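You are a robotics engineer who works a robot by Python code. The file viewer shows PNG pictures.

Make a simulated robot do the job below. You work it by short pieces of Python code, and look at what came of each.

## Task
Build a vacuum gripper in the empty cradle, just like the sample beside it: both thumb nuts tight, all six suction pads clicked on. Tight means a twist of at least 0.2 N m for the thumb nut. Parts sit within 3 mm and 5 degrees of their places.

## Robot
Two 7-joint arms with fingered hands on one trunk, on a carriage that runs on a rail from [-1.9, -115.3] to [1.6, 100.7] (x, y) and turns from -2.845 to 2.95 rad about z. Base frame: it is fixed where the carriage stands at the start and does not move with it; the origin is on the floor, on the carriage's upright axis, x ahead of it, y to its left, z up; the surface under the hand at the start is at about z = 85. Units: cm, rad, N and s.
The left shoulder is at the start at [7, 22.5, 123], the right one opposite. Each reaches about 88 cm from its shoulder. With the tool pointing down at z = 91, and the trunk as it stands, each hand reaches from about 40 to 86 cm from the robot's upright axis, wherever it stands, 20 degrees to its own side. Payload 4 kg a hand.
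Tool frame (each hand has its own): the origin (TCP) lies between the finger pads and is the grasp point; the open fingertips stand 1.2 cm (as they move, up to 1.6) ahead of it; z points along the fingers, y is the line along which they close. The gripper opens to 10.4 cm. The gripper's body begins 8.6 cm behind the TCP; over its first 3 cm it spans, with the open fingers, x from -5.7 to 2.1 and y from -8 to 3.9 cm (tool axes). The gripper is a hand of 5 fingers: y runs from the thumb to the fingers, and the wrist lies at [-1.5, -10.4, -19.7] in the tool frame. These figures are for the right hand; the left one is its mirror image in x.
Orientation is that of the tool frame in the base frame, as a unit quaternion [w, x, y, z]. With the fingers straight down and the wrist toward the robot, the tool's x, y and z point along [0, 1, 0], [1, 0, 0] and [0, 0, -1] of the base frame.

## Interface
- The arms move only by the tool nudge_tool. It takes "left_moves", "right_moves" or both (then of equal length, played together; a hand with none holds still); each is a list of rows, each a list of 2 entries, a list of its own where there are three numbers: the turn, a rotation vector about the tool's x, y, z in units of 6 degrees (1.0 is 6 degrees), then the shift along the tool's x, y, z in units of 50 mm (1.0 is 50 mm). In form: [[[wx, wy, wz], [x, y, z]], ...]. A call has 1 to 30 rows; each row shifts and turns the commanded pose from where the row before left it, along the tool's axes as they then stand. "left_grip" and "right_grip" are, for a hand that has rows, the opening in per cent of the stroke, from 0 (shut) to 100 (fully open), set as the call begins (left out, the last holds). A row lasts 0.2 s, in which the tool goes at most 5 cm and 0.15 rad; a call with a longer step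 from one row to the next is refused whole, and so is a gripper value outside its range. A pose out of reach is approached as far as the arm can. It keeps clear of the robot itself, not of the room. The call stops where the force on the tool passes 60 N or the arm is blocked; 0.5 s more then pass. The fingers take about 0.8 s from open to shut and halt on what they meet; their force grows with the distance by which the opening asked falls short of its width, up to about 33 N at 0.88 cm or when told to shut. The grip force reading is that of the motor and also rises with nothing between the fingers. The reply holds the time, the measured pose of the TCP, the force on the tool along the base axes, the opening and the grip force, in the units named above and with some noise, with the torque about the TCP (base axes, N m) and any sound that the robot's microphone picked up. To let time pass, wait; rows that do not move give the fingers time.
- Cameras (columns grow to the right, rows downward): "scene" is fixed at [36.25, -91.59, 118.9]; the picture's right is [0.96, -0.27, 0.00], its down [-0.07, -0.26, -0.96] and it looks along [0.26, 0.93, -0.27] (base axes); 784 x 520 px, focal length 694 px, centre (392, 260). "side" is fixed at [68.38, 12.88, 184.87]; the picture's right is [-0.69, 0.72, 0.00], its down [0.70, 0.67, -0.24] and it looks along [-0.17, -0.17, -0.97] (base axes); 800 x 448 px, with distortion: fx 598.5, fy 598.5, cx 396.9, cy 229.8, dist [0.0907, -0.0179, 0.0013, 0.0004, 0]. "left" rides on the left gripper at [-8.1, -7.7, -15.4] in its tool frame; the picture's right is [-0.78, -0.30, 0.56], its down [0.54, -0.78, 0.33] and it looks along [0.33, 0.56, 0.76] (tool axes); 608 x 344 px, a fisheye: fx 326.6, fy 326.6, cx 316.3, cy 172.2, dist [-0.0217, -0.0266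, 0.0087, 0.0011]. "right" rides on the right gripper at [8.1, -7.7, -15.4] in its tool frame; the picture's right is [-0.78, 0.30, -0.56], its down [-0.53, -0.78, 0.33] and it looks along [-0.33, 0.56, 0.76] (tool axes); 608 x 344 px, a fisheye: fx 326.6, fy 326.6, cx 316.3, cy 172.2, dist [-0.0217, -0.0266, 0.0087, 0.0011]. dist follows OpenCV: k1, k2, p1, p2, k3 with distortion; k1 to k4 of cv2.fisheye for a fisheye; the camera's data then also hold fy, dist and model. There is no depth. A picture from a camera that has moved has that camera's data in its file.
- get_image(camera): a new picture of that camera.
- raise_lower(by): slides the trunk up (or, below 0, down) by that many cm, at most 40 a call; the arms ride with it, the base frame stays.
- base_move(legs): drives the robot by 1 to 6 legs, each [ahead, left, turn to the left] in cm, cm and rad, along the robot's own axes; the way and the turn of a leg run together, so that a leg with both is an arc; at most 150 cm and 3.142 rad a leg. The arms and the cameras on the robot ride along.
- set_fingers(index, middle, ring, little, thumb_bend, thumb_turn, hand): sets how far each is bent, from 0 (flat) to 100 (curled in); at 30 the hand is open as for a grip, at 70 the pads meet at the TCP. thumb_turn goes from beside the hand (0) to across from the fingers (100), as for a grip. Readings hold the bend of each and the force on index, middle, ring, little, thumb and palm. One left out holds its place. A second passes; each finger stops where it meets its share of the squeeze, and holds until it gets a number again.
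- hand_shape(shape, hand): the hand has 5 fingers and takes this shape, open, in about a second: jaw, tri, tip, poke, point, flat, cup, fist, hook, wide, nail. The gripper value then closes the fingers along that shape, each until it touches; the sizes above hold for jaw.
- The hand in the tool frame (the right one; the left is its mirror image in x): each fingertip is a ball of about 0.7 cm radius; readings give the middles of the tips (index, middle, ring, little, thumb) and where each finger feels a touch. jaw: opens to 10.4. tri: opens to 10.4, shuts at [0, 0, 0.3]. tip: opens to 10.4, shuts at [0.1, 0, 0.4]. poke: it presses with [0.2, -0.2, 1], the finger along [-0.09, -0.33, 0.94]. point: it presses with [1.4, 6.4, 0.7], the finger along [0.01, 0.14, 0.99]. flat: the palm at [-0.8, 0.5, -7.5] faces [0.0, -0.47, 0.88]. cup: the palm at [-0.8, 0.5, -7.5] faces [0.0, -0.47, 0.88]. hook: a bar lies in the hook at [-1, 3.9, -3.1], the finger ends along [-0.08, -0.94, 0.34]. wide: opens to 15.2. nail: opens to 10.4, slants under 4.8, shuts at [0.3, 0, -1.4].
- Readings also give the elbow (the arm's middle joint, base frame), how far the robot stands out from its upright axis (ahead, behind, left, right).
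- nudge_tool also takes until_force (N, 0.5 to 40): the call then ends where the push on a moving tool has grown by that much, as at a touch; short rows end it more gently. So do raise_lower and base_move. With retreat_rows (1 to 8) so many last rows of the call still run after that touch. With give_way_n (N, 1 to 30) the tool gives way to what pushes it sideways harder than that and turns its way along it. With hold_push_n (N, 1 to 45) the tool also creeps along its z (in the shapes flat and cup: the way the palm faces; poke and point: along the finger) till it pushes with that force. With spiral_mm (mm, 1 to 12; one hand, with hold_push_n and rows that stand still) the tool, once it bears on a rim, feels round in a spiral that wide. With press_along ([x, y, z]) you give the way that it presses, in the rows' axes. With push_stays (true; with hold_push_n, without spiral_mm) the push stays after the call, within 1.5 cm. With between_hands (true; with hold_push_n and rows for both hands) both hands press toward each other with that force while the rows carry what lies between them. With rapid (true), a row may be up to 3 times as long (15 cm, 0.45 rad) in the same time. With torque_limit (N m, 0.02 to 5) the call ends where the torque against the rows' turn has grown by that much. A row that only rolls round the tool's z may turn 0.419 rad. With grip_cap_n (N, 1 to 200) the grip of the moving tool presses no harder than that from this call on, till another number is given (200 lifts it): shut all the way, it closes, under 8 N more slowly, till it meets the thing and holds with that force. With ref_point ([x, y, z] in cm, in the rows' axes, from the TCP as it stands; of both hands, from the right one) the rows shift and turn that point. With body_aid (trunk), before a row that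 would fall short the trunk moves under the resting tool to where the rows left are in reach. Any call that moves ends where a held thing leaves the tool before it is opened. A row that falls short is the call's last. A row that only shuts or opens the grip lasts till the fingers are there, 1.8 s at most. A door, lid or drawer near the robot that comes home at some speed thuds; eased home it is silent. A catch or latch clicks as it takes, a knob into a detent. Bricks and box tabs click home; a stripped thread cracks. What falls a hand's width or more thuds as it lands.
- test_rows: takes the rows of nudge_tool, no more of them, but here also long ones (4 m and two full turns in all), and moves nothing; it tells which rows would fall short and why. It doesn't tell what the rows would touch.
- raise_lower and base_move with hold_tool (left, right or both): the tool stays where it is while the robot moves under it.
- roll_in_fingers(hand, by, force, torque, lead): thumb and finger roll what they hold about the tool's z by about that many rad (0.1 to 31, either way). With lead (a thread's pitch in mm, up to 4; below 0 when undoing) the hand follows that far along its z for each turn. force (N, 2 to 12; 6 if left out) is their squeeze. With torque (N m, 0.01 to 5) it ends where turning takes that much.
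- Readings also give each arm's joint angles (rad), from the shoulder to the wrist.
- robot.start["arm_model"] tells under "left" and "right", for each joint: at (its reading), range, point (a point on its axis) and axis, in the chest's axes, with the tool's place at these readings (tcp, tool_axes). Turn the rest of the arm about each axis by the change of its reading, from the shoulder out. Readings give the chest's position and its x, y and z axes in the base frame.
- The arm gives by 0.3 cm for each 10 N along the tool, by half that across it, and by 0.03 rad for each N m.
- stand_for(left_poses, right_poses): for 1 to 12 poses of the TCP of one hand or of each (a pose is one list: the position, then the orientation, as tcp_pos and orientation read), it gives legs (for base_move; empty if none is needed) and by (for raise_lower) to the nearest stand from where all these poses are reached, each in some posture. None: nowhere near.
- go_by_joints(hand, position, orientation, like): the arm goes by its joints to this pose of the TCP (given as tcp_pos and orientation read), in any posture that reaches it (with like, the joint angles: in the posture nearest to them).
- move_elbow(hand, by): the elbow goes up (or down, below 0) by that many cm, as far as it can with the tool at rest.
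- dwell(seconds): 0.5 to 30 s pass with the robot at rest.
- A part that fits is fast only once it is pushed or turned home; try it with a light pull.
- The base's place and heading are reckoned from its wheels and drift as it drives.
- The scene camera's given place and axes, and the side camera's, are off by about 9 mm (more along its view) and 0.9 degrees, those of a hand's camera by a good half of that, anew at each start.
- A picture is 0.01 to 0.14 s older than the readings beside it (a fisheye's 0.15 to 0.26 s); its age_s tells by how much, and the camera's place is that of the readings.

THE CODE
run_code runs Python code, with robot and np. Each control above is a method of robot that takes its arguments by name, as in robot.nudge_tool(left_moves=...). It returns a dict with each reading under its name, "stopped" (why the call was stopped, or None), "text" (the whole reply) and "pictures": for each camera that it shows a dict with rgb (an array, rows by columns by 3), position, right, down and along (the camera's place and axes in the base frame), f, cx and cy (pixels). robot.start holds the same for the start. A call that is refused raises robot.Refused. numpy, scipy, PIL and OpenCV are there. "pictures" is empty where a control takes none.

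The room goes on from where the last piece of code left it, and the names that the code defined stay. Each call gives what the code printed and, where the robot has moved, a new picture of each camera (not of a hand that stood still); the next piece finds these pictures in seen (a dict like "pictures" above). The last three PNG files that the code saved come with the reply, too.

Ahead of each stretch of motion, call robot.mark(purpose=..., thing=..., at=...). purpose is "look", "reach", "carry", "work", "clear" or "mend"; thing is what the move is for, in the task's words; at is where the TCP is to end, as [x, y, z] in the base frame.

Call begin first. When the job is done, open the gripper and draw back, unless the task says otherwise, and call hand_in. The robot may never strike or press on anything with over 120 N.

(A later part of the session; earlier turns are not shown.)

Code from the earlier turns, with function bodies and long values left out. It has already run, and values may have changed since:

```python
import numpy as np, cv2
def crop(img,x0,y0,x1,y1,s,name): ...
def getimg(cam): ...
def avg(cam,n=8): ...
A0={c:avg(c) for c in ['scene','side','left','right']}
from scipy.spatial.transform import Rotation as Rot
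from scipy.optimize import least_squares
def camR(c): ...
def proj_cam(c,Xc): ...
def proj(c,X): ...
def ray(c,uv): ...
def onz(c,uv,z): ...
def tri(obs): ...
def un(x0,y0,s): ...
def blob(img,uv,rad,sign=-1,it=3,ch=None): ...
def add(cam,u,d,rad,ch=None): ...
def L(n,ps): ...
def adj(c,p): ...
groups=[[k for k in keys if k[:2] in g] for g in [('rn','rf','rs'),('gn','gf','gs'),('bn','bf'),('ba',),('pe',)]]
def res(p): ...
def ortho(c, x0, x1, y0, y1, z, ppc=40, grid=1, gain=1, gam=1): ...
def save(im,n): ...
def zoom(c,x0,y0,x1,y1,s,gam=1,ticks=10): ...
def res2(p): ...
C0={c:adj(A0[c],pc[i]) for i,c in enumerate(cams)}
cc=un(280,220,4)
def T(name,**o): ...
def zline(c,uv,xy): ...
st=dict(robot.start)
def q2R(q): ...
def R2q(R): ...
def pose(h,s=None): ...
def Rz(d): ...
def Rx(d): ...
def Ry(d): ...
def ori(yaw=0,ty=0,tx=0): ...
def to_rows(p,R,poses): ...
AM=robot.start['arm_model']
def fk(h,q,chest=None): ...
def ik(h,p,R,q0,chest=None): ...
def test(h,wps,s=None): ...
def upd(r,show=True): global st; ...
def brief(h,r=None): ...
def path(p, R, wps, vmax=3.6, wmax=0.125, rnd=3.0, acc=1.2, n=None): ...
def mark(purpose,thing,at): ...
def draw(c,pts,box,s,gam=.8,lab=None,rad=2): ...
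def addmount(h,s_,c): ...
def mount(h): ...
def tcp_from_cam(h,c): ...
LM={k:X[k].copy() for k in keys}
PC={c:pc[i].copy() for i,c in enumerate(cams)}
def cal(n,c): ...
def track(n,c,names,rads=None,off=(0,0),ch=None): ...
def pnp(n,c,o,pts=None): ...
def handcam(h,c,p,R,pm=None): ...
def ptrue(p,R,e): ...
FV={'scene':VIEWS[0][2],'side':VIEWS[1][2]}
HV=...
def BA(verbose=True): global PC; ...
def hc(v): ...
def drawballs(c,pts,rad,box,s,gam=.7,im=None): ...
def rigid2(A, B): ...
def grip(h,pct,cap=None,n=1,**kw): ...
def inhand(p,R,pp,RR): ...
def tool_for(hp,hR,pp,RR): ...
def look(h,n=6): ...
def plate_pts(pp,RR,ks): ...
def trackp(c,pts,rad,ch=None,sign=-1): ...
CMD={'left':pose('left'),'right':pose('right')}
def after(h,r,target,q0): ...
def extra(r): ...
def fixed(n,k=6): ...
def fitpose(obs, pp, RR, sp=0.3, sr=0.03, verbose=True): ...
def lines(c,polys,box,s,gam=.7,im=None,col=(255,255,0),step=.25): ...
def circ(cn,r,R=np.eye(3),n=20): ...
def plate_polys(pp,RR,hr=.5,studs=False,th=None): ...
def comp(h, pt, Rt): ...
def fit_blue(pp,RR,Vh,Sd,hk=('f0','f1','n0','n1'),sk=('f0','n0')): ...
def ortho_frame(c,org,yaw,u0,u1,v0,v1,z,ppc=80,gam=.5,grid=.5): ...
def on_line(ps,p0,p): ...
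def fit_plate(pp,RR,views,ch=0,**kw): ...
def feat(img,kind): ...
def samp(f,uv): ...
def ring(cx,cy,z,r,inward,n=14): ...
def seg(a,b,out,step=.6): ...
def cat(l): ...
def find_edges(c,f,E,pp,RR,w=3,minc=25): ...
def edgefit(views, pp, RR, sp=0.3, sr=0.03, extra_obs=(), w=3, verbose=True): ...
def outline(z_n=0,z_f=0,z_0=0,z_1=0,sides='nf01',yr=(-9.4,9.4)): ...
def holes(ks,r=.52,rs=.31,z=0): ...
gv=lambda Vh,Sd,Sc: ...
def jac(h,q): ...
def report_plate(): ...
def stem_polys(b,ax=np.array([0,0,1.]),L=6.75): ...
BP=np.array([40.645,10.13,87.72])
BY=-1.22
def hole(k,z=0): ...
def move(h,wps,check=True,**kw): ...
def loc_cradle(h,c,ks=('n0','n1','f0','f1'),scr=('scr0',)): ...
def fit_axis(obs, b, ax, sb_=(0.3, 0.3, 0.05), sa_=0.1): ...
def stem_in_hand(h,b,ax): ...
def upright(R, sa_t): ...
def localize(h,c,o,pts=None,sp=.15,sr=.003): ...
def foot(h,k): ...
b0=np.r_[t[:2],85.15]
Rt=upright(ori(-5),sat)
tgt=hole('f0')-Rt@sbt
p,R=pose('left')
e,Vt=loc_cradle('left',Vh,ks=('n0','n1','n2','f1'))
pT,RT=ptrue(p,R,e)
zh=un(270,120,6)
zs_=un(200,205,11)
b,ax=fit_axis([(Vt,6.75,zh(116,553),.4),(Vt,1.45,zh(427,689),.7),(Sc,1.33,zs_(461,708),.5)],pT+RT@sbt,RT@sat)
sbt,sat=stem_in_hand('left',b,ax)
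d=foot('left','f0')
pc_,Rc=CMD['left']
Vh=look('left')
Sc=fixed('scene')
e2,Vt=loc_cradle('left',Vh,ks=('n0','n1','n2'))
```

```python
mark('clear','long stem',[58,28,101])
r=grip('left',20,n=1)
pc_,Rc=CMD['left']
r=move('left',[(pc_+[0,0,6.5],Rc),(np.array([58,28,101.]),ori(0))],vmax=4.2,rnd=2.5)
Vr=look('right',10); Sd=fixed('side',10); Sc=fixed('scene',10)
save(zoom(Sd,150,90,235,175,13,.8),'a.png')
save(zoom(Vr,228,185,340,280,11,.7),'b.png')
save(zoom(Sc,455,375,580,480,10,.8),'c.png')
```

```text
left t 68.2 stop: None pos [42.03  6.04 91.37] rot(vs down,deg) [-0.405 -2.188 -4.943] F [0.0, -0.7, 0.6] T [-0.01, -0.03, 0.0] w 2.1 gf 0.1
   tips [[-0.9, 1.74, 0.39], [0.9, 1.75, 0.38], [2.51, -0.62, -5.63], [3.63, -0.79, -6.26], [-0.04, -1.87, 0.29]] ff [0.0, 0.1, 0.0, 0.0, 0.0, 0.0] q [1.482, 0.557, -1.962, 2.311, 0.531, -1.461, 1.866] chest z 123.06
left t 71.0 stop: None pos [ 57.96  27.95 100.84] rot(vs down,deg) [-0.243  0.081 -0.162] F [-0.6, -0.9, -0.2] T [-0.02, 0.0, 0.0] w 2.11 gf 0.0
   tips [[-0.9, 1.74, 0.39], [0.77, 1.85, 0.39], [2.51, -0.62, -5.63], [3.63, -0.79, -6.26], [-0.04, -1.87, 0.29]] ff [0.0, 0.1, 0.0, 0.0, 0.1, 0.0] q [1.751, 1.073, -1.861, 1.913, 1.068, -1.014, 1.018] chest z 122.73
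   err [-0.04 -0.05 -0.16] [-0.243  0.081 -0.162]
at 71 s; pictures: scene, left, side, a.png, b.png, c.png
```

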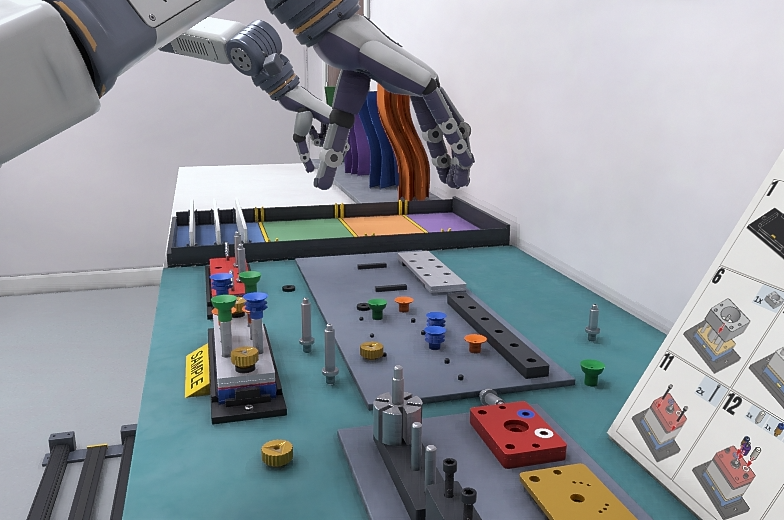

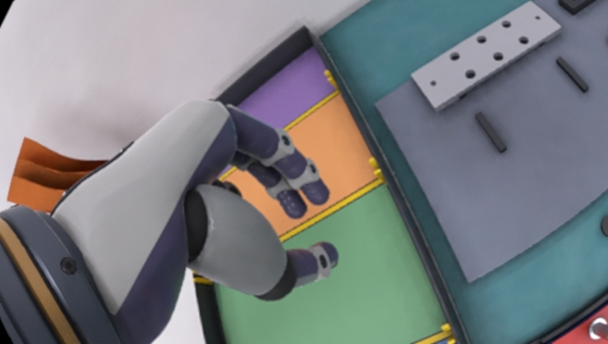

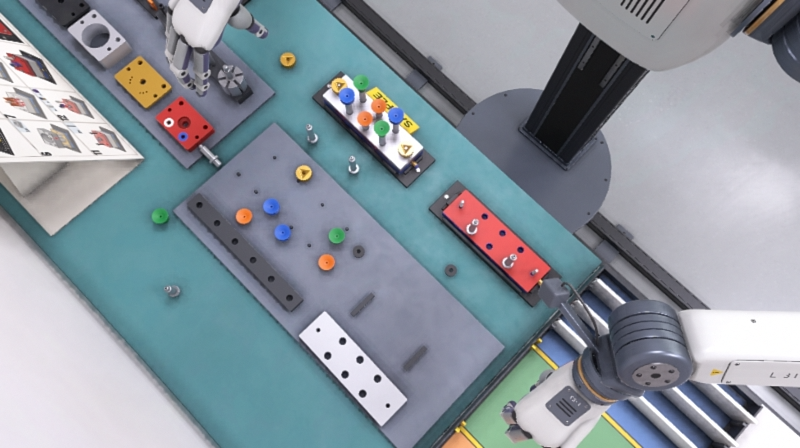

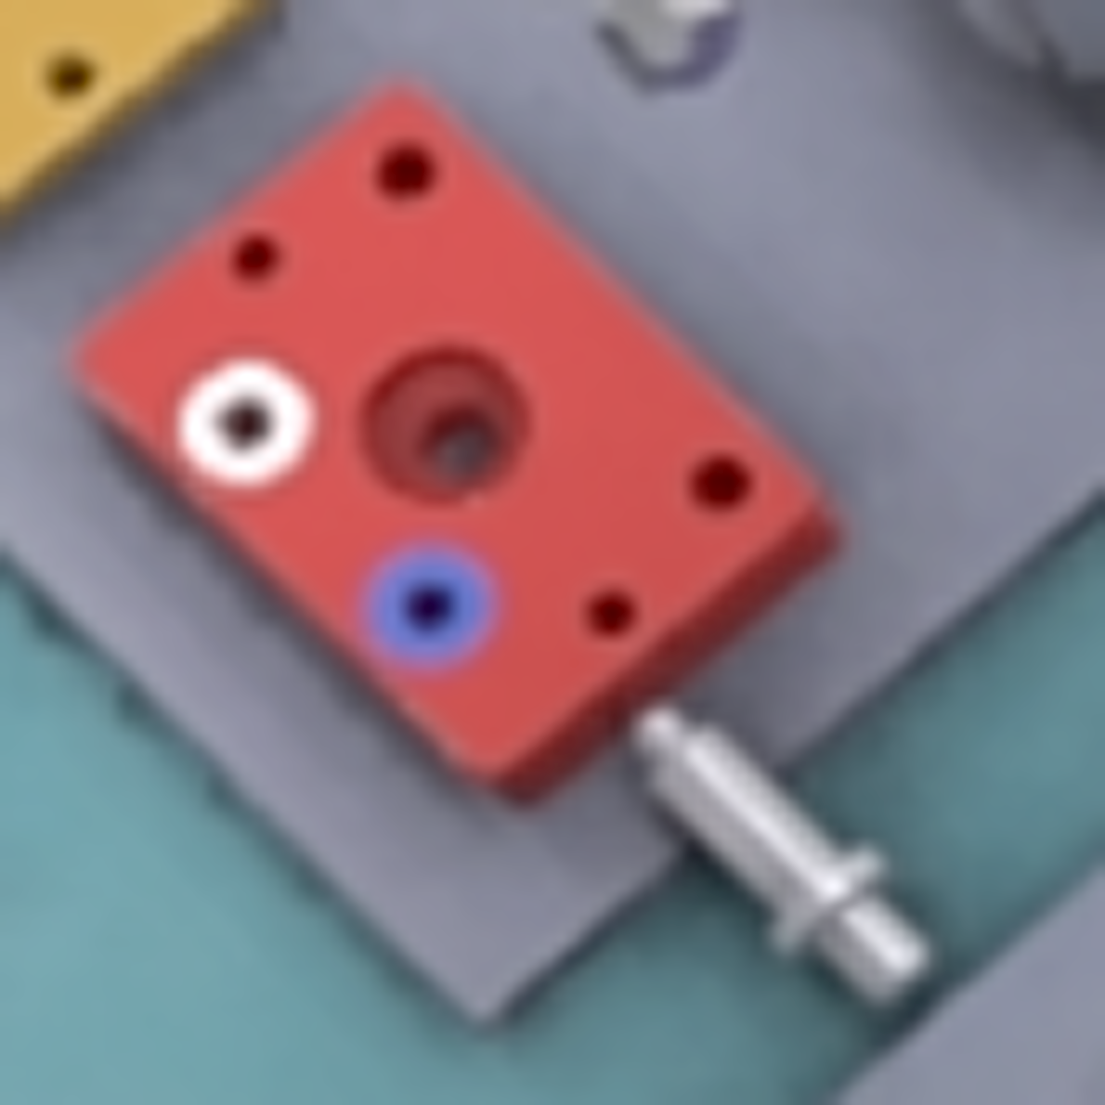

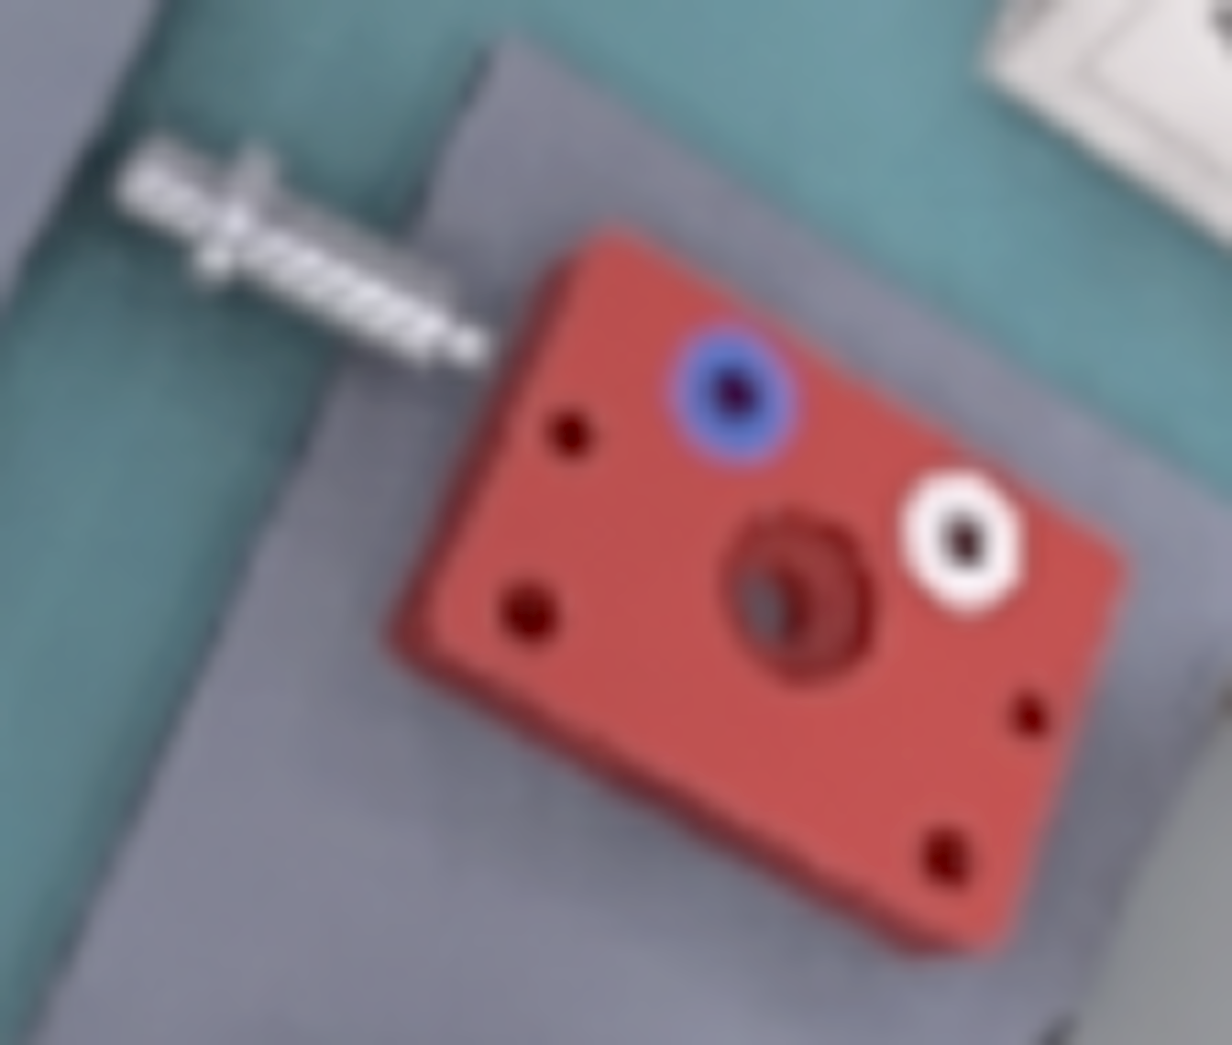

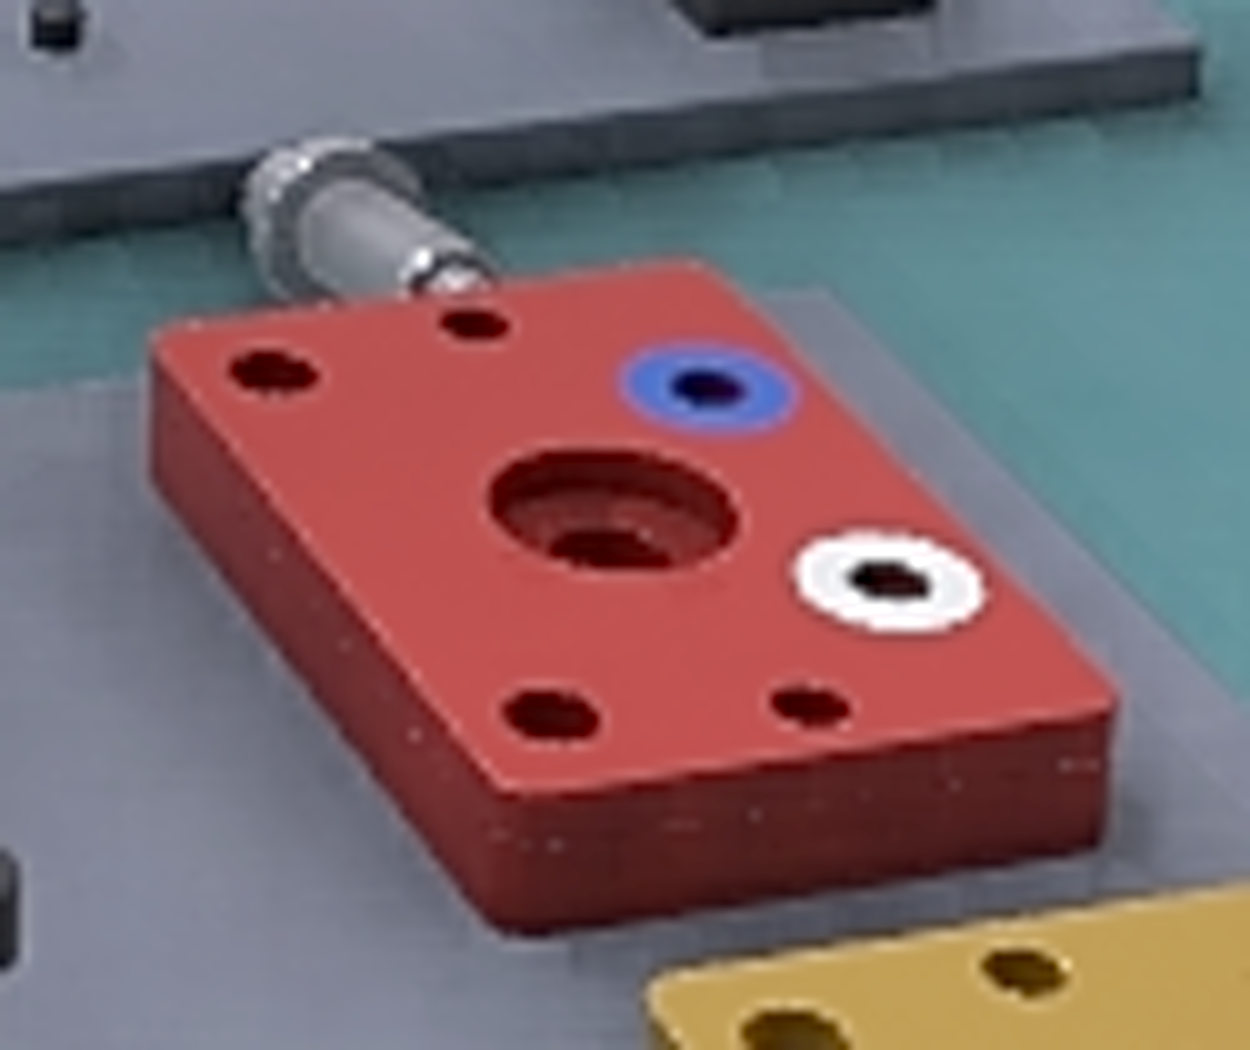

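```python
za=un(150,90,13); zb=un(228,185,11); zc=un(455,375,10)
vh={'v0':((720,482),(529,611),(273,371)),'v1':((610,612),(570,433),(474,324)),'v2':((429,606),(736,394),(708,388)),'v3':((245,423),(963,541),(890,581)),'v4':((256,257),(1029,715),(810,705)),'v5':((406,171),(945,857),(551,715))}
for k,(a,b_,c_) in vh.items():
    ch=2 if k=='v2' else 0
    FV['side'][k]=blob(A0['side']['rgb'],za(*a),3.2,ch=ch); HV[1]['o'][k]=blob(A0['right']['rgb'],zb(*b_),3.8,ch=ch); FV['scene'][k]=blob(A0['scene']['rgb'],zc(*c_),5.5,ch=ch)
    LM[k]=tri([(C0['side'],FV['side'][k]),(C0['scene'],FV['scene'][k])])[0]
groups.append(list(vh))
ES=np.array([.08,.08,.08,.002,.002,.002])
LM0={k:v.copy() for k,v in LM.items()}; PC0={k:v.copy() for k,v in PC.items()}
BA()
for k in vh: print(k,LM[k])
print('hole f0 moves by',onz(cal('side',Sd),proj(Sd,hole('f0'))[0],87.72)-hole('f0'))
```

```text
rms px [0.27, 0.08, 0.08, 0.09, 0.05, 0.08, 0.04] tips(sig) [-0.6 -0.4  0.7 -0.3 -0.2  0.2  0.   0.9  1.4  0.5  2.  -1.3 -1.  -0.8 -1.3 -0.3  0.1 -0.4]
scene [-0.182  0.515 -0.925] [-0.453  0.797 -0.101]
side [-0.243  0.919  0.709] [ 0.292  0.683 -0.121]
left [0.203 0.289 0.142] [-0.104  0.56  -0.224]
right [ 0.676 -0.096  0.695] [ 0.053 -0.034 -0.194]
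left [ 57.48  24.63 108.47] e [0.006 0.025 0.028] [-0.042  0.001 -0.033]
right [ 53.44 -32.56 108.5 ] e [-0.006 -0.075 -0.007] [0.009 0.026 0.018]
left [55.81  8.03 92.1 ] e [-0.004  0.02  -0.023] [-0.052 -0.047  0.043]
left [55.85  7.91 89.99] e [-0.057  0.035  0.025] [0.023 0.032 0.07 ]
left [63.68  7.83 90.85] e [ 0.053 -0.009 -0.001] [ 0.031 -0.007 -0.038]
shift [-0.012 -0.019 -0.012] spread [0.009 0.014 0.026]
v0 [ 60.43  -39.071  87.29 ]
v1 [ 62.674 -38.69   87.309]
v2 [ 64.212 -40.444  87.291]
v3 [ 64.142 -44.047  87.289]
v4 [ 62.483 -45.799  87.27 ]
v5 [ 60.304 -45.266  87.29 ]
hole f0 moves by [-0.304  0.891  0.   ]
at 71 s; pictures: none, as the robot has not moved
```

```python
Sd=fixed('side',8); Sc=fixed('scene',8); Vr=look('right',8)
o={k:blob(Vr['rgb'],proj(Vr,LM[k])[0],3.8,ch=2 if k=='v2' else 0) for k in vh}; e=localize('right',Vr,o); Vr=handcam('right',Vr,*ptrue(*pose('right'),e))
LS=4.75
obs=[(Sd,0,za(905,978),.5),(Sd,1.33,za(828,901),.4),(Sd,LS,za(645,712),.5),(Vr,0,zb(128,168),.6),(Vr,1.33,zb(236,215),.4),(Vr,LS,zb(492,357),.6),(Sc,1.33,zc(332,222),.5),(Sc,LS,zc(458,283),.5)]
b2,ax2=fit_axis(obs,[63.2,-32.9,85.8],[0,-1,.15],sb_=(1,1,1),sa_=.5); print(b2,ax2,b2+ax2*LS,np.degrees(np.arcsin(ax2[2])))
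save(lines(Sd,stem_polys(b2,ax2,LS),(190,135,230,175),20,step=1),'a.png')
save(lines(Vr,stem_polys(b2,ax2,LS),(228,185,285,230),16,step=1),'b.png')
print('vane tray corner',tri([(Sd,za(488,1022)),(Vr,zb(503,38)),(Sc,zc(822,290))]))
print('rotor shaft top',T('rotor',scene=cc(474,590),side=np.array([228.5,74.5])))
def grasp_lying(th):
    y=np.cross(ax2,[0,0,1.]); y/=np.linalg.norm(y); y*=np.sign(y[0]); z=np.array([0,0,-1.]); x=np.cross(y,z)
    return np.array([x,y,z]).T@Ry(th)
for th in [15,20,25,30]:
    Rg=grasp_lying(th); G=b2+ax2*2.6; g=G-Rg@[.05,0,.38]
    low=lambda pt,r:(g+Rg@np.array(pt))-[0,0,r]
    print(th,g,'mid PIP',low([-1.0,1.6,-3.4],.8),'ring',low([-2.6,1.6,-3.7],.8),'little',low([-4.1,1,-4.7],.75),'axis in tool',Rg.T@ax2)
```

```text
loc e [ 0.02  -0.076  0.006] [-0.012  0.004 -0.023] res [0.1 0.1 0.1 0.1 0.3 0.1]
stem bottom [ 63.362 -32.97   85.723] lean x,y (deg) [ -10.659 -196.929] res [ 0.   0.5  1.3  0.6  1.1 -1.2  0.9  0.  -0.6  1.4  0.1 -0.1  0.9 -0.7  1.1  0. ]
[ 63.362 -32.97   85.723] [-0.052 -0.959  0.279] [ 63.116 -37.525  87.048] 16.199729787471917
vane tray corner (array([ 67.567, -36.424,  85.765]), array([-0.458,  0.045,  0.103, -0.258, -0.422,  0.158]))
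rotor [ 52.006 -39.945  93.26 ] [ 0.3  0.   0.4 -0.2]
rotor shaft top [ 52.006 -39.945  93.26 ]
15 [ 63.219 -35.61   86.802] mid PIP [ 64.717 -37.539  89.028] ring [ 64.629 -39.16   88.903] little [ 63.938 -40.833  89.531] axis in tool [-0.855  0.    -0.518]
20 [ 63.218 -35.64   86.788] mid PIP [ 64.702 -37.826  88.841] ring [ 64.615 -39.43   88.576] little [ 63.921 -41.146  89.053] axis in tool [-0.807  0.    -0.591]
25 [ 63.216 -35.669  86.772] mid PIP [ 64.687 -38.095  88.63 ] ring [ 64.602 -39.67   88.226] little [ 63.906 -41.417  88.548] axis in tool [-0.752  0.    -0.659]
30 [ 63.215 -35.696  86.752] mid PIP [ 64.674 -38.345  88.397] ring [ 64.591 -39.878  87.857] little [ 63.894 -41.642  88.023] axis in tool [-0.692  0.    -0.722]
at 71 s; pictures: a.png, b.png
```

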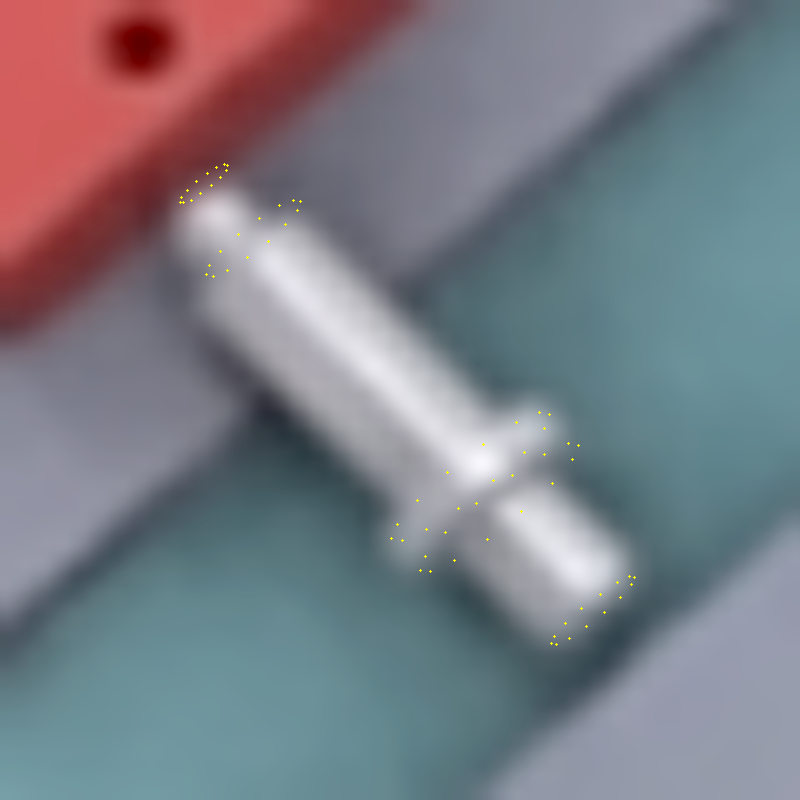

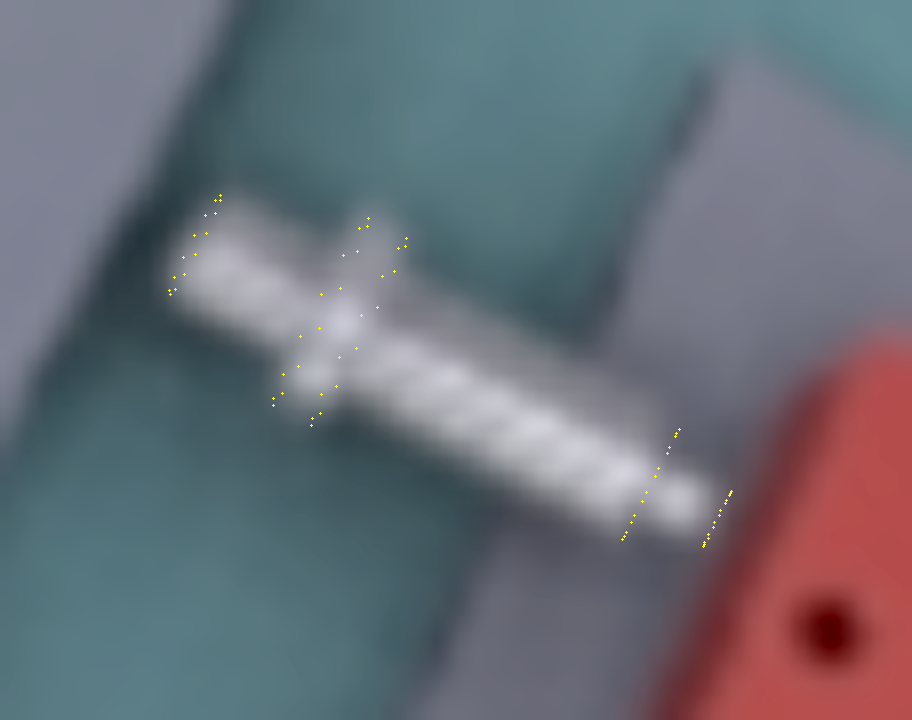

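```python
obs=[(Sd,0,za(905,978),.5),(Sd,1.33,za(828,901),.4),(Sd,LS,za(645,712),.5),(Vr,0,zb(128,168),.6),(Vr,1.33,zb(236,215),.4),(Vr,LS,zb(492,357),.6),(Sc,1.33,zc(332,224),.5),(Sc,4.15,zc(448,290),.5)]
b2,ax2=fit_axis(obs,[63.3,-32.9,85.75],[-.05,-1,.17],sb_=(1,1,.1),sa_=.03); print(b2,ax2,b2+ax2*LS,np.degrees(np.arcsin(ax2[2])))
save(lines(Sc,stem_polys(b2,ax2,LS),(470,380,515,415),20,step=1),'a.png')
def place_R(sa_t,psi):
    # stem upright, tool z heading psi
    R=upright(ori(0),sa_t); z=R[:,2]; return Rz(psi-np.degrees(np.arctan2(z[1],z[0])))@R
for th in [22,27]:
  Rg=grasp_lying(th); G=b2+ax2*2.55; g=G-Rg@[.05,0,.38]; sa_t=Rg.T@ax2; sb_t=Rg.T@(b2-g)
  low=lambda pt,r:(g+Rg@np.array(pt))-[0,0,r]
  print(th,g,'ring',low([-2.6,1.6,-3.7],.8),'little',low([-4.1,1,-4.7],.75),sa_t,sb_t)
  for psi in [0,20,40,60,90]:
    Rp=place_R(sa_t,psi); tp_=hole('n1',-1.15)-Rp@sb_t
    t=test('right',[(g+[0,0,6],Rg),(g,Rg),(g+[0,0,12],Rg),(np.array([48,-8,102.]),place_R(sa_t,(psi+90)/2)),(tp_+[0,0,9],Rp),(tp_,Rp)]).split('\n')[0]
    q,er=ik('right',tp_,Rp,np.array(st['right_joint angles']))
    print('  psi',psi,'tcp',tp_,'cam',tp_+Rp@[8.1,-7.7,-15.4],'wrist',tp_+Rp@[-1.5,-10.4,-19.7],t[:150],q,round(er,2))
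```

```text
stem bottom [ 63.343 -32.959  85.803] lean x,y (deg) [  -7.826 -264.361] res [-0.   0.1  1.1  0.6  0.6 -0.   1.  -0.1 -0.3  1.4 -0.1  0.1  1.2 -0.9  0.2  0.4]
[ 63.343 -32.959  85.803] [-0.029 -0.977  0.212] [ 63.206 -37.6    86.809] 12.223585536449372
22 [ 63.264 -35.639  86.676] ring [ 64.751 -39.482  88.333] little [ 64.099 -41.228  88.748] [-0.827  0.    -0.562] [2.158 0.    1.814]
  psi 0 tcp [38.759 10.164 89.375] cam [21.47   2.464 91.339] wrist [ 23.314  -0.236 101.695] right hand would fall short: row 4, 5, 6 (row 4: joint 7 at its end (1 is at the shoulder); short by 25.2 cm and 2.059 rad; another posture of the arm [ 1.864 -0.381 -2.406  2.136 -2.842  1.321 -1.851] 3.18
  psi 20 tcp [38.777 10.066 89.375] cam [25.164 -3.083 91.339] wrist [ 27.82   -4.989 101.695] right hand would fall short: row 4, 5, 6 (row 4: joint 7 at its end (1 is at the shoulder); short by 26.9 cm and 2.304 rad; another posture of the arm [ 1.408  0.335 -1.975  2.147 -2.842  0.757 -2.982] 4.8
  psi 40 tcp [38.826  9.98  89.375] cam [30.531 -7.032 91.339] wrist [ 33.679  -7.915 101.695] right hand would fall short: row 4, 5, 6 (row 4: joint 7 at its end (1 is at the shoulder); short by 27.7 cm and 2.478 rad; another posture of the arm [ 1.627  0.322 -2.172  2.055 -2.842  0.265 -2.982] 4.92
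  psi 60 tcp [38.902  9.916 89.375] cam [36.926 -8.906 91.339] wrist [ 40.186  -8.66  101.695] right hand would fall short: row 4, 5, 6 (row 4: joint 7 at its end (1 is at the shoulder); short by 28.5 cm and 2.653 rad; another posture of the arm [ 1.776  0.214 -2.324  1.877 -2.842 -0.222 -2.982] 5.99
  psi 90 tcp [39.045  9.878 89.375] cam [46.745 -7.411 91.339] wrist [ 49.445  -5.567 101.695] every row is in reach [ 1.812 -0.039 -2.474  1.467 -2.842 -0.93  -2.982] 8.86
27 [ 63.263 -35.668  86.659] ring [ 64.744 -39.71   87.975] little [ 64.091 -41.481  88.235] [-0.775  0.    -0.632] [2.025 0.    1.992]
  psi 0 tcp [38.783 10.164 89.399] cam [21.73   2.464 92.862] wrist [ 24.47   -0.236 103.018] right hand would fall short: row 4, 5, 6 (row 4: joint 7 at its end (1 is at the shoulder); short by 27.5 cm and 2.234 rad; another posture of the arm [ 1.917 -0.381 -2.415  2.141 -2.842  1.224 -1.776] 2.76
  psi 20 tcp [38.798 10.074 89.399] cam [25.408 -2.994 92.862] wrist [ 28.906  -4.594 103.018] right hand would fall short: row 4, 5, 6 (row 4: joint 7 at its end (1 is at the shoulder); short by 28.6 cm and 2.426 rad; another posture of the arm [ 1.383  0.357 -1.964  2.144 -2.842  0.731 -2.982] 3.28
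  psi 40 tcp [38.844  9.995 89.399] cam [30.731 -6.864 92.862] wrist [ 34.565  -7.172 103.018] right hand would fall short: row 4, 5, 6 (row 4: joint 7 at its end (1 is at the shoulder); short by 28.9 cm and 2.583 rad; another posture of the arm [ 1.62   0.329 -2.179  2.047 -2.842  0.238 -2.982] 3.29
  psi 60 tcp [38.914  9.937 89.399] cam [37.056 -8.681 92.862] wrist [ 40.764  -7.659 103.018] right hand would fall short: row 4, 5, 6 (row 4: joint 7 at its end (1 is at the shoulder); short by 29.2 cm and 2.74 rad; another posture of the arm  [ 1.783  0.202 -2.341  1.869 -2.842 -0.242 -2.982] 4.39
  psi 90 tcp [39.045  9.901 89.399] cam [46.745 -7.151 92.862] wrist [ 49.445  -4.411 103.018] every row is in reach [ 1.841 -0.071 -2.5    1.478 -2.842 -0.919 -2.982] 7.5
at 71 s; pictures: scene, side, a.png
```

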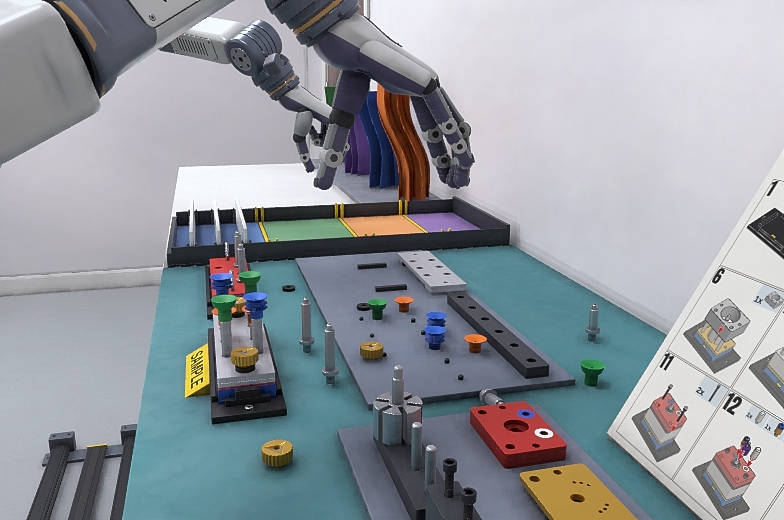

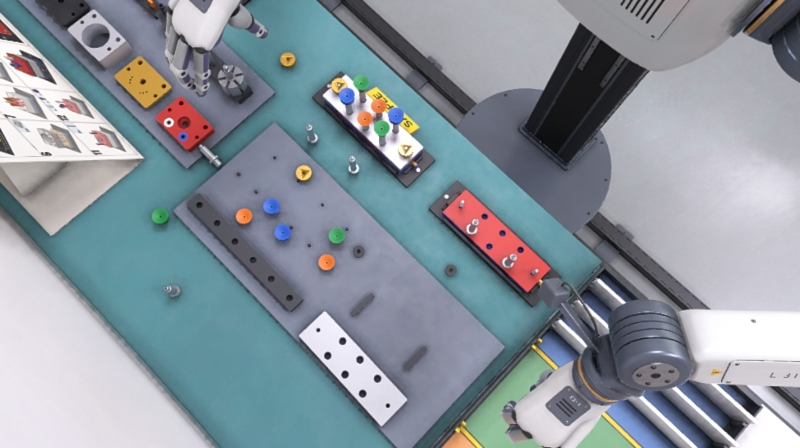

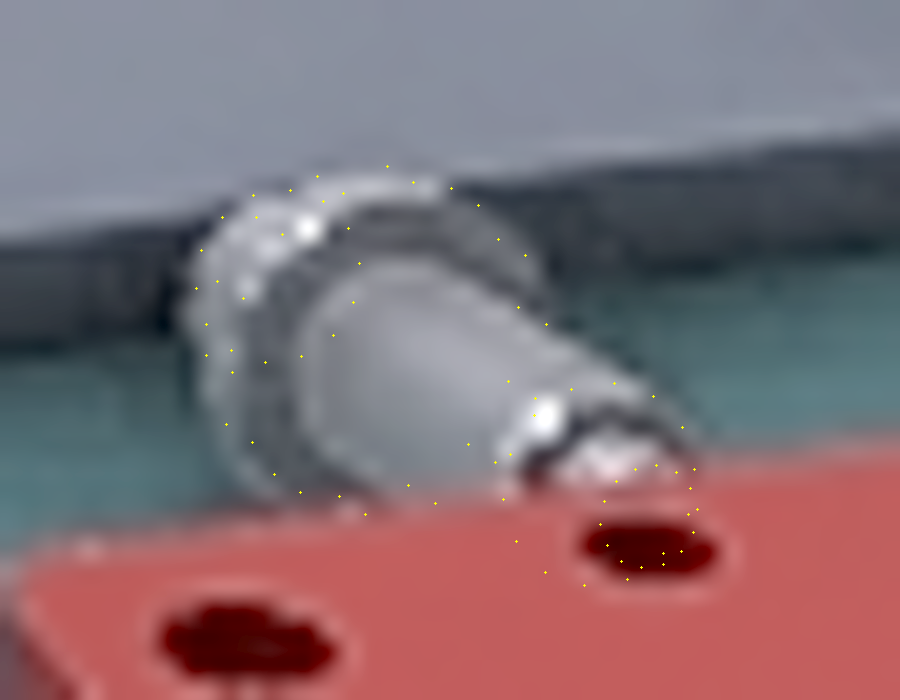

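```python
qr=np.array(st['right_joint angles']); qn=qr.copy(); qn[4]+=np.pi; qn[5]*=-1; qn[6]+=np.pi
print(qn,fk('right',qn)[0],pose('right')[0])
def ikm(h,p,R,q0,wc=.3):
    rg=np.array(AM[h]['range']); mid=rg.mean(1); hw=(rg[:,1]-rg[:,0])/2; q0=np.clip(q0,rg[:,0]+.03,rg[:,1]-.03)
    def f(q):
        pp,RR,_=fk(h,q); return np.r_[5*(pp-p),100*Rot.from_matrix(RR.T@R).as_rotvec(),1.0*(q-q0),wc*((q-mid)/hw)**3]
    r=least_squares(f,q0,bounds=(rg[:,0]+.02,rg[:,1]-.02)); return r.x,np.linalg.norm(r.fun[:6])/5
Rg=grasp_lying(25); G=b2+ax2*2.55; g=G-Rg@[.05,0,.38]; sa_t=Rg.T@ax2; sb_t=Rg.T@(b2-g)
for psi in [0,15,30]:
    Rp=place_R(sa_t,psi); tp_=hole('n1',-1.15)-Rp@sb_t
    q,er=ikm('right',g+[0,0,6],Rg,qn); print('psi',psi,'hover',q,round(er,2)); qh=q.copy()
    ps=path(g+[0,0,6],Rg,[(g,Rg),(g+[0,0,12],Rg),(tp_+[-1,-2,9],Rp),(tp_,Rp)])
    for i,(p_,R_) in enumerate(ps):
        q,er=ikm('right',p_,R_,q)
        if i%4==3 or i==len(ps)-1: print('   ',p_,q,round(er,2),'elbow',fk('right',q)[2][3],'cam',p_+R_@[8.1,-7.7,-15.4])
print('joint path of the flip')
for t in np.linspace(0,1,9):
    p_,R_,pts=fk('right',qr+(qh-qr)*t); print(p_,'cam',p_+R_@[8.1,-7.7,-15.4])
```

```text
[ 0.927  1.119 -0.602  2.035  1.056 -1.525  0.674] [ 53.444 -32.453 108.537] [ 53.4  -32.52 108.53]
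psi 0 hover [ 0.622  0.923 -0.493  1.435  1.275 -0.987  0.296] 0.0
    [ 63.263 -35.656  89.771] [ 0.589  0.899 -0.502  1.396  1.273 -0.935  0.257] 0.0 elbow [ 20.674 -48.449 105.485] cam [ 55.591 -34.596 107.151]
    [ 60.996 -31.758  98.641] [ 0.645  0.994 -0.496  1.682  1.216 -1.034  0.367] 0.0 elbow [ 20.073 -50.418 108.339] cam [ 51.595 -30.094 115.101]
    [ 54.783 -21.078  98.574] [ 0.559  0.989 -0.59   2.09   0.885 -0.98   0.359] 0.0 elbow [ 18.87  -50.216 106.975] cam [ 41.012 -19.315 111.586]
    [ 48.57  -10.398  98.507] [ 0.581  0.824 -0.806  2.348  0.499 -1.106  0.232] 0.0 elbow [ 21.457 -46.405 103.298] cam [ 31.744 -10.769 107.383]
    [42.358  0.283 98.439] [ 0.658  0.548 -1.145  2.437  0.156 -1.298 -0.014] 0.0 elbow [ 26.024 -38.574  99.506] cam [ 24.499  -3.961 103.45 ]
    [38.169  8.956 94.827] [ 0.678  0.325 -1.444  2.31  -0.09  -1.315 -0.196] 0.0 elbow [ 27.856 -31.42   97.308] cam [21.006  1.256 97.693]
    [38.773 10.164 89.39 ] [ 0.607  0.331 -1.491  2.169 -0.198 -1.165 -0.158] 0.0 elbow [ 25.886 -31.611  95.88 ] cam [21.61   2.464 92.256]
psi 15 hover [ 0.622  0.923 -0.493  1.435  1.275 -0.987  0.296] 0.0
    [ 63.263 -35.656  89.943] [ 0.591  0.901 -0.501  1.398  1.273 -0.938  0.259] 0.0 elbow [ 20.684 -48.484 105.546] cam [ 55.591 -34.596 107.324]
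    [ 61.006 -31.781  98.642] [ 0.634  0.996 -0.486  1.675  1.244 -1.016  0.33 ] 0.0 elbow [ 19.878 -50.466 108.258] cam [ 51.359 -30.467 114.99 ]
    [ 55.2   -21.813  98.579] [ 0.521  1.016 -0.549  2.042  1.016 -0.881  0.229] 0.0 elbow [ 17.884 -50.773 107.261] cam [ 41.155 -21.478 111.411]
    [ 49.395 -11.845  98.516] [ 0.513  0.913 -0.705  2.287  0.718 -0.89   0.059] 0.0 elbow [ 19.09  -48.538 104.471] cam [ 32.738 -14.583 107.297]
    [43.589 -1.877 98.453] [ 0.582  0.712 -0.967  2.409  0.453 -0.997 -0.2  ] 0.0 elbow [ 22.736 -43.405 100.959] cam [ 26.737  -9.041 103.622]
    [38.169  7.73  97.667] [ 0.68   0.461 -1.265  2.389  0.263 -1.109 -0.474] 0.0 elbow [ 27.183 -35.856  98.763] cam [ 23.409  -3.913 100.611]
    [38.782 10.094 89.39 ] [ 0.559  0.439 -1.353  2.182  0.099 -0.891 -0.51 ] 0.0 elbow [ 24.163 -35.123  96.159] cam [24.197 -1.786 92.256]
psi 30 hover [ 0.622  0.923 -0.493  1.435  1.275 -0.987  0.296] 0.0
    [ 63.263 -35.656  89.781] [ 0.589  0.899 -0.502  1.396  1.273 -0.935  0.257] 0.0 elbow [ 20.675 -48.451 105.489] cam [ 55.591 -34.596 107.161]
    [ 61.343 -32.36   98.645] [ 0.634  0.993 -0.476  1.643  1.278 -1.013  0.303] 0.0 elbow [ 19.945 -50.407 108.205] cam [ 51.776 -31.381 115.064]
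    [ 56.1   -23.362  98.588] [ 0.495  1.03  -0.504  1.964  1.177 -0.823  0.104] 0.0 elbow [ 17.292 -51.087 107.437] cam [ 42.235 -24.116 111.598]
    [ 50.857 -14.365  98.531] [ 0.465  0.985 -0.615  2.182  1.019 -0.732 -0.14 ] 0.0 elbow [ 17.368 -50.123 105.8  ] cam [ 34.717 -18.681 107.638]
    [45.614 -5.367 98.474] [ 0.525  0.861 -0.809  2.313  0.859 -0.752 -0.426] 0.0 elbow [ 19.911 -47.264 103.291] cam [ 29.753 -14.25  104.092]
    [40.371  3.631 98.418] [ 0.646  0.665 -1.055  2.358  0.725 -0.853 -0.717] 0.0 elbow [ 24.6   -42.031 101.102] cam [ 27.276  -9.76  101.771]
    [38.532  9.473 91.885] [ 0.623  0.526 -1.253  2.201  0.588 -0.769 -0.929] 0.0 elbow [ 25.26  -37.848  98.426] cam [27.519 -5.776 94.751]
    [38.81  10.028 89.39 ] [ 0.593  0.513 -1.276  2.136  0.565 -0.711 -0.958] 0.0 elbow [ 24.612 -37.436  97.703] cam [27.796 -5.222 92.256]
joint path of the flip
[ 53.425 -32.458 108.523] cam [ 45.711 -24.354 123.913]
[ 53.454 -21.779 111.086] cam [ 48.435 -25.275 129.104]
[ 54.696 -16.541 119.366] cam [ 52.958 -30.934 131.69 ]
[ 59.262 -19.227 127.852] cam [ 57.65  -38.183 128.225]
[ 66.139 -27.937 130.316] cam [ 59.879 -42.434 119.7  ]
[ 71.968 -37.488 124.137] cam [ 58.714 -41.512 111.092]
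[ 73.579 -42.707 111.972] cam [ 55.98  -37.418 107.036]
[ 70.12  -41.5    99.717] cam [ 54.528 -34.285 107.895]
[ 63.262 -35.655  92.667] cam [ 55.591 -34.592 110.048]
at 71 s; pictures: none, as the robot has not moved
```

```python
print('sheet',T('sheet corner',scene=np.array([608,434.]),side=np.array([143,158.])))
mark('reach','lying short stem',g)
r=upd(robot.hand_shape(shape='tip',hand='right')); brief('right')
hov=g+[0,0,7]
q,_=ikm('right',hov,Rg,qh)
try:
    r=upd(robot.go_by_joints(hand='right',position=[float(x) for x in hov],orientation=R2q(Rg),like=[float(x) for x in q])); brief('right'); extra(r)
    CMD['right']=(hov,Rg)
except robot.Refused as ex: print('refused',ex)
```

```text
sheet corner [ 71.423 -43.141  85.498] [-0.  0. -0.  0.]
sheet [ 71.423 -43.141  85.498]
right t 71.9 stop: None pos [ 53.4  -32.52 108.53] rot(vs down,deg) [ 0.081  0.081 -0.081] F [-0.8, 0.0, 0.0] T [0.02, 0.01, 0.0] w 10.36 gf 0.1
   tips [[0.14, 5.85, 0.28], [-0.93, -0.45, -4.56], [-2.51, -0.67, -5.33], [-3.65, -0.93, -5.69], [0.03, -5.97, 0.13]] ff [0.0, 0.0, 0.0, 0.0, 0.0, 0.0] q [0.927, 1.119, -0.602, 2.035, -2.086, 1.525, -2.466] chest z 122.73
right t 77.1 stop: None pos [ 63.3  -35.56  93.69] rot(vs down,deg) [24.907 -0.245 -1.552] F [-0.5, -0.4, 0.1] T [0.05, -0.05, 0.02] w 10.39 gf 0.1
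   tips [[0.02, 5.84, 0.18], [-0.96, -0.35, -4.75], [-2.48, -0.72, -5.45], [-3.65, -0.96, -6.04], [0.04, -6.03, 0.25]] ff [0.0, 0.0, 0.0, 0.1, 0.1, 0.0] q [0.627, 0.913, -0.466, 1.44, 1.262, -1.019, 0.297] chest z 123.11
at 77 s; pictures: scene, right, side
```

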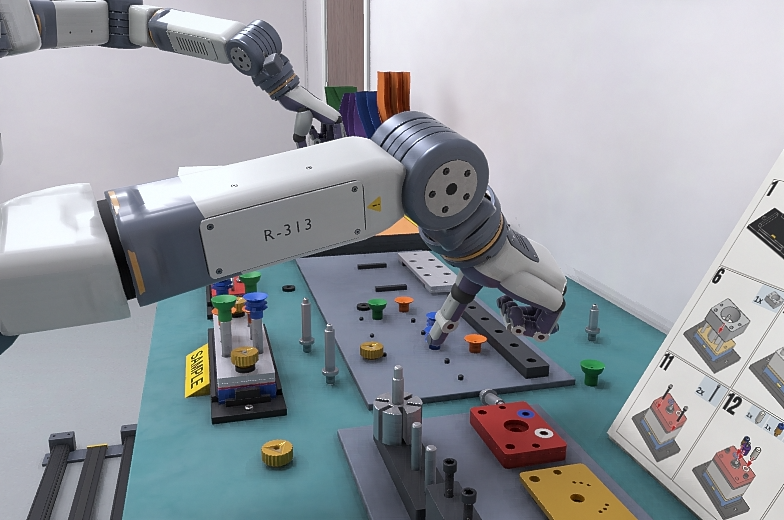

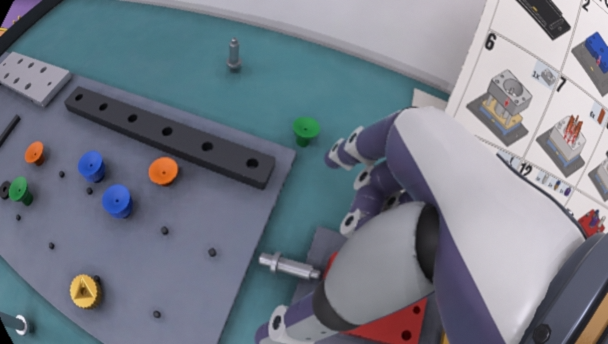

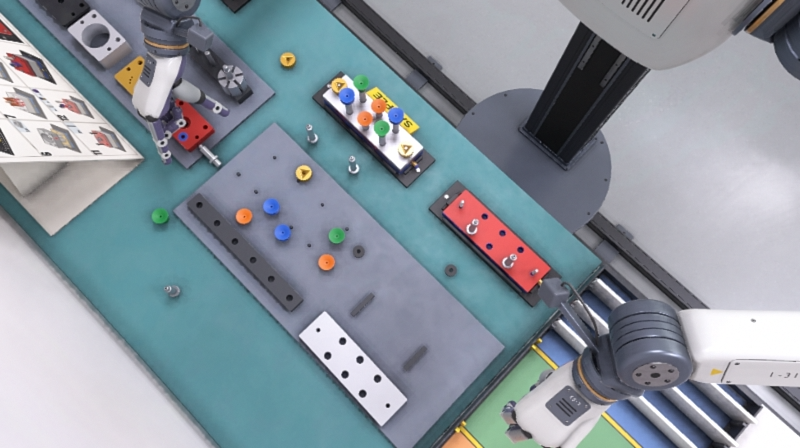

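```python
def landmarks_in(c,names):
    o={}
    for k in names:
        uv=proj(c,LM[k])[0]; ppc=c['f']/np.linalg.norm(LM[k]-c['position'])
        rad={'pe':.5,'ba':.8}.get(k[:2],.5 if k[0]=='v' else .25)*ppc
        if rad+2<uv[0]<606-rad and rad+2<uv[1]<342-rad: o[k]=blob(c['rgb'],uv,max(2,rad),ch=0 if k[0]=='v' else None,it=5)
    return o
Vr=look('right',8); o=landmarks_in(Vr,['bar0','bar1','bar2','bar3','bar4','bar5','peg0','peg1','peg2','peg3','O1','B1','B2','G1','v5']); e=localize('right',Vr,o)
v_hover=dict(h='right',c=Vr,T=pose('right'),o=o,e=e,tips=[])
r=move('right',[(g+[0,0,2.0],Rg)],grip=21,hold=3,vmax=1.5,acc=.6)
Vr=look('right',10); Sc=fixed('scene',8); Sd=fixed('side',8)
o=landmarks_in(Vr,['bar0','bar1','bar2','bar3','bar4','bar5','peg0','peg1','peg2','peg3','O1','B1','B2','G1']); e=localize('right',Vr,o)
HV.append(dict(h='right',c=Vr,T=pose('right'),o=o,e=e,tips=[]))
pT,RT=ptrue(*pose('right'),e); Vt=handcam('right',Vr,pT,RT); tips=pT+np.array(st['right_fingertips'])@RT.T
save(lines(Vt,stem_polys(b2,ax2,LS),(240,160,370,300),8,step=1,im=drawballs(Vt,tips[[0,4]],.7,(240,160,370,300),8)),'a.png')
save(lines(Sc,stem_polys(b2,ax2,LS),(445,320,555,430),9,step=1,im=drawballs(Sc,tips[[0,4]],.7,(445,320,555,430),9)),'b.png')
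save(lines(Sd,stem_polys(b2,ax2,LS),(150,90,240,180),10,step=1,im=drawballs(Sd,tips[[0,4]],.7,(150,90,240,180),10)),'c.png')
```

```text
loc e [-0.067 -0.157 -0.06 ] [ 0.118 -0.006 -0.17 ] res [0.  0.1 0.1 0.1 0.1 0.  0.1 0.1 0.2 0.  0.2 0.1 0.3 0.3]
right t 79.3 stop: None pos [ 63.29 -35.53  88.54] rot(vs down,deg) [24.924 -0.245 -1.471] F [-0.2, -0.2, 0.9] T [-0.02, 0.0, 0.02] w 2.23 gf 0.1
   tips [[-0.07, 1.71, 0.38], [-0.96, -0.35, -4.75], [-2.48, -0.72, -5.45], [-3.7, -0.75, -6.26], [0.07, -1.9, 0.34]] ff [0.0, 0.0, 0.0, 0.0, 0.1, 0.0] q [0.567, 0.866, -0.476, 1.368, 1.255, -0.932, 0.225] chest z 123.11
   err [ 0.027  0.126 -0.126] [-0.073  0.079  0.218]
   > left_mean force: [0.09, -0.04, 0.09]
   > right_mean force: [0.33, -0.33, -0.15]
loc e [-0.03  -0.099  0.015] [ 0.102 -0.006 -0.205] res [0.2 0.2 0.1 0.  0.1 0.1 0.1 0.1 0.1 0.1 0.2 0.2 0.3 0.4]
at 79 s; pictures: scene, right, side, a.png, b.png, c.png
```

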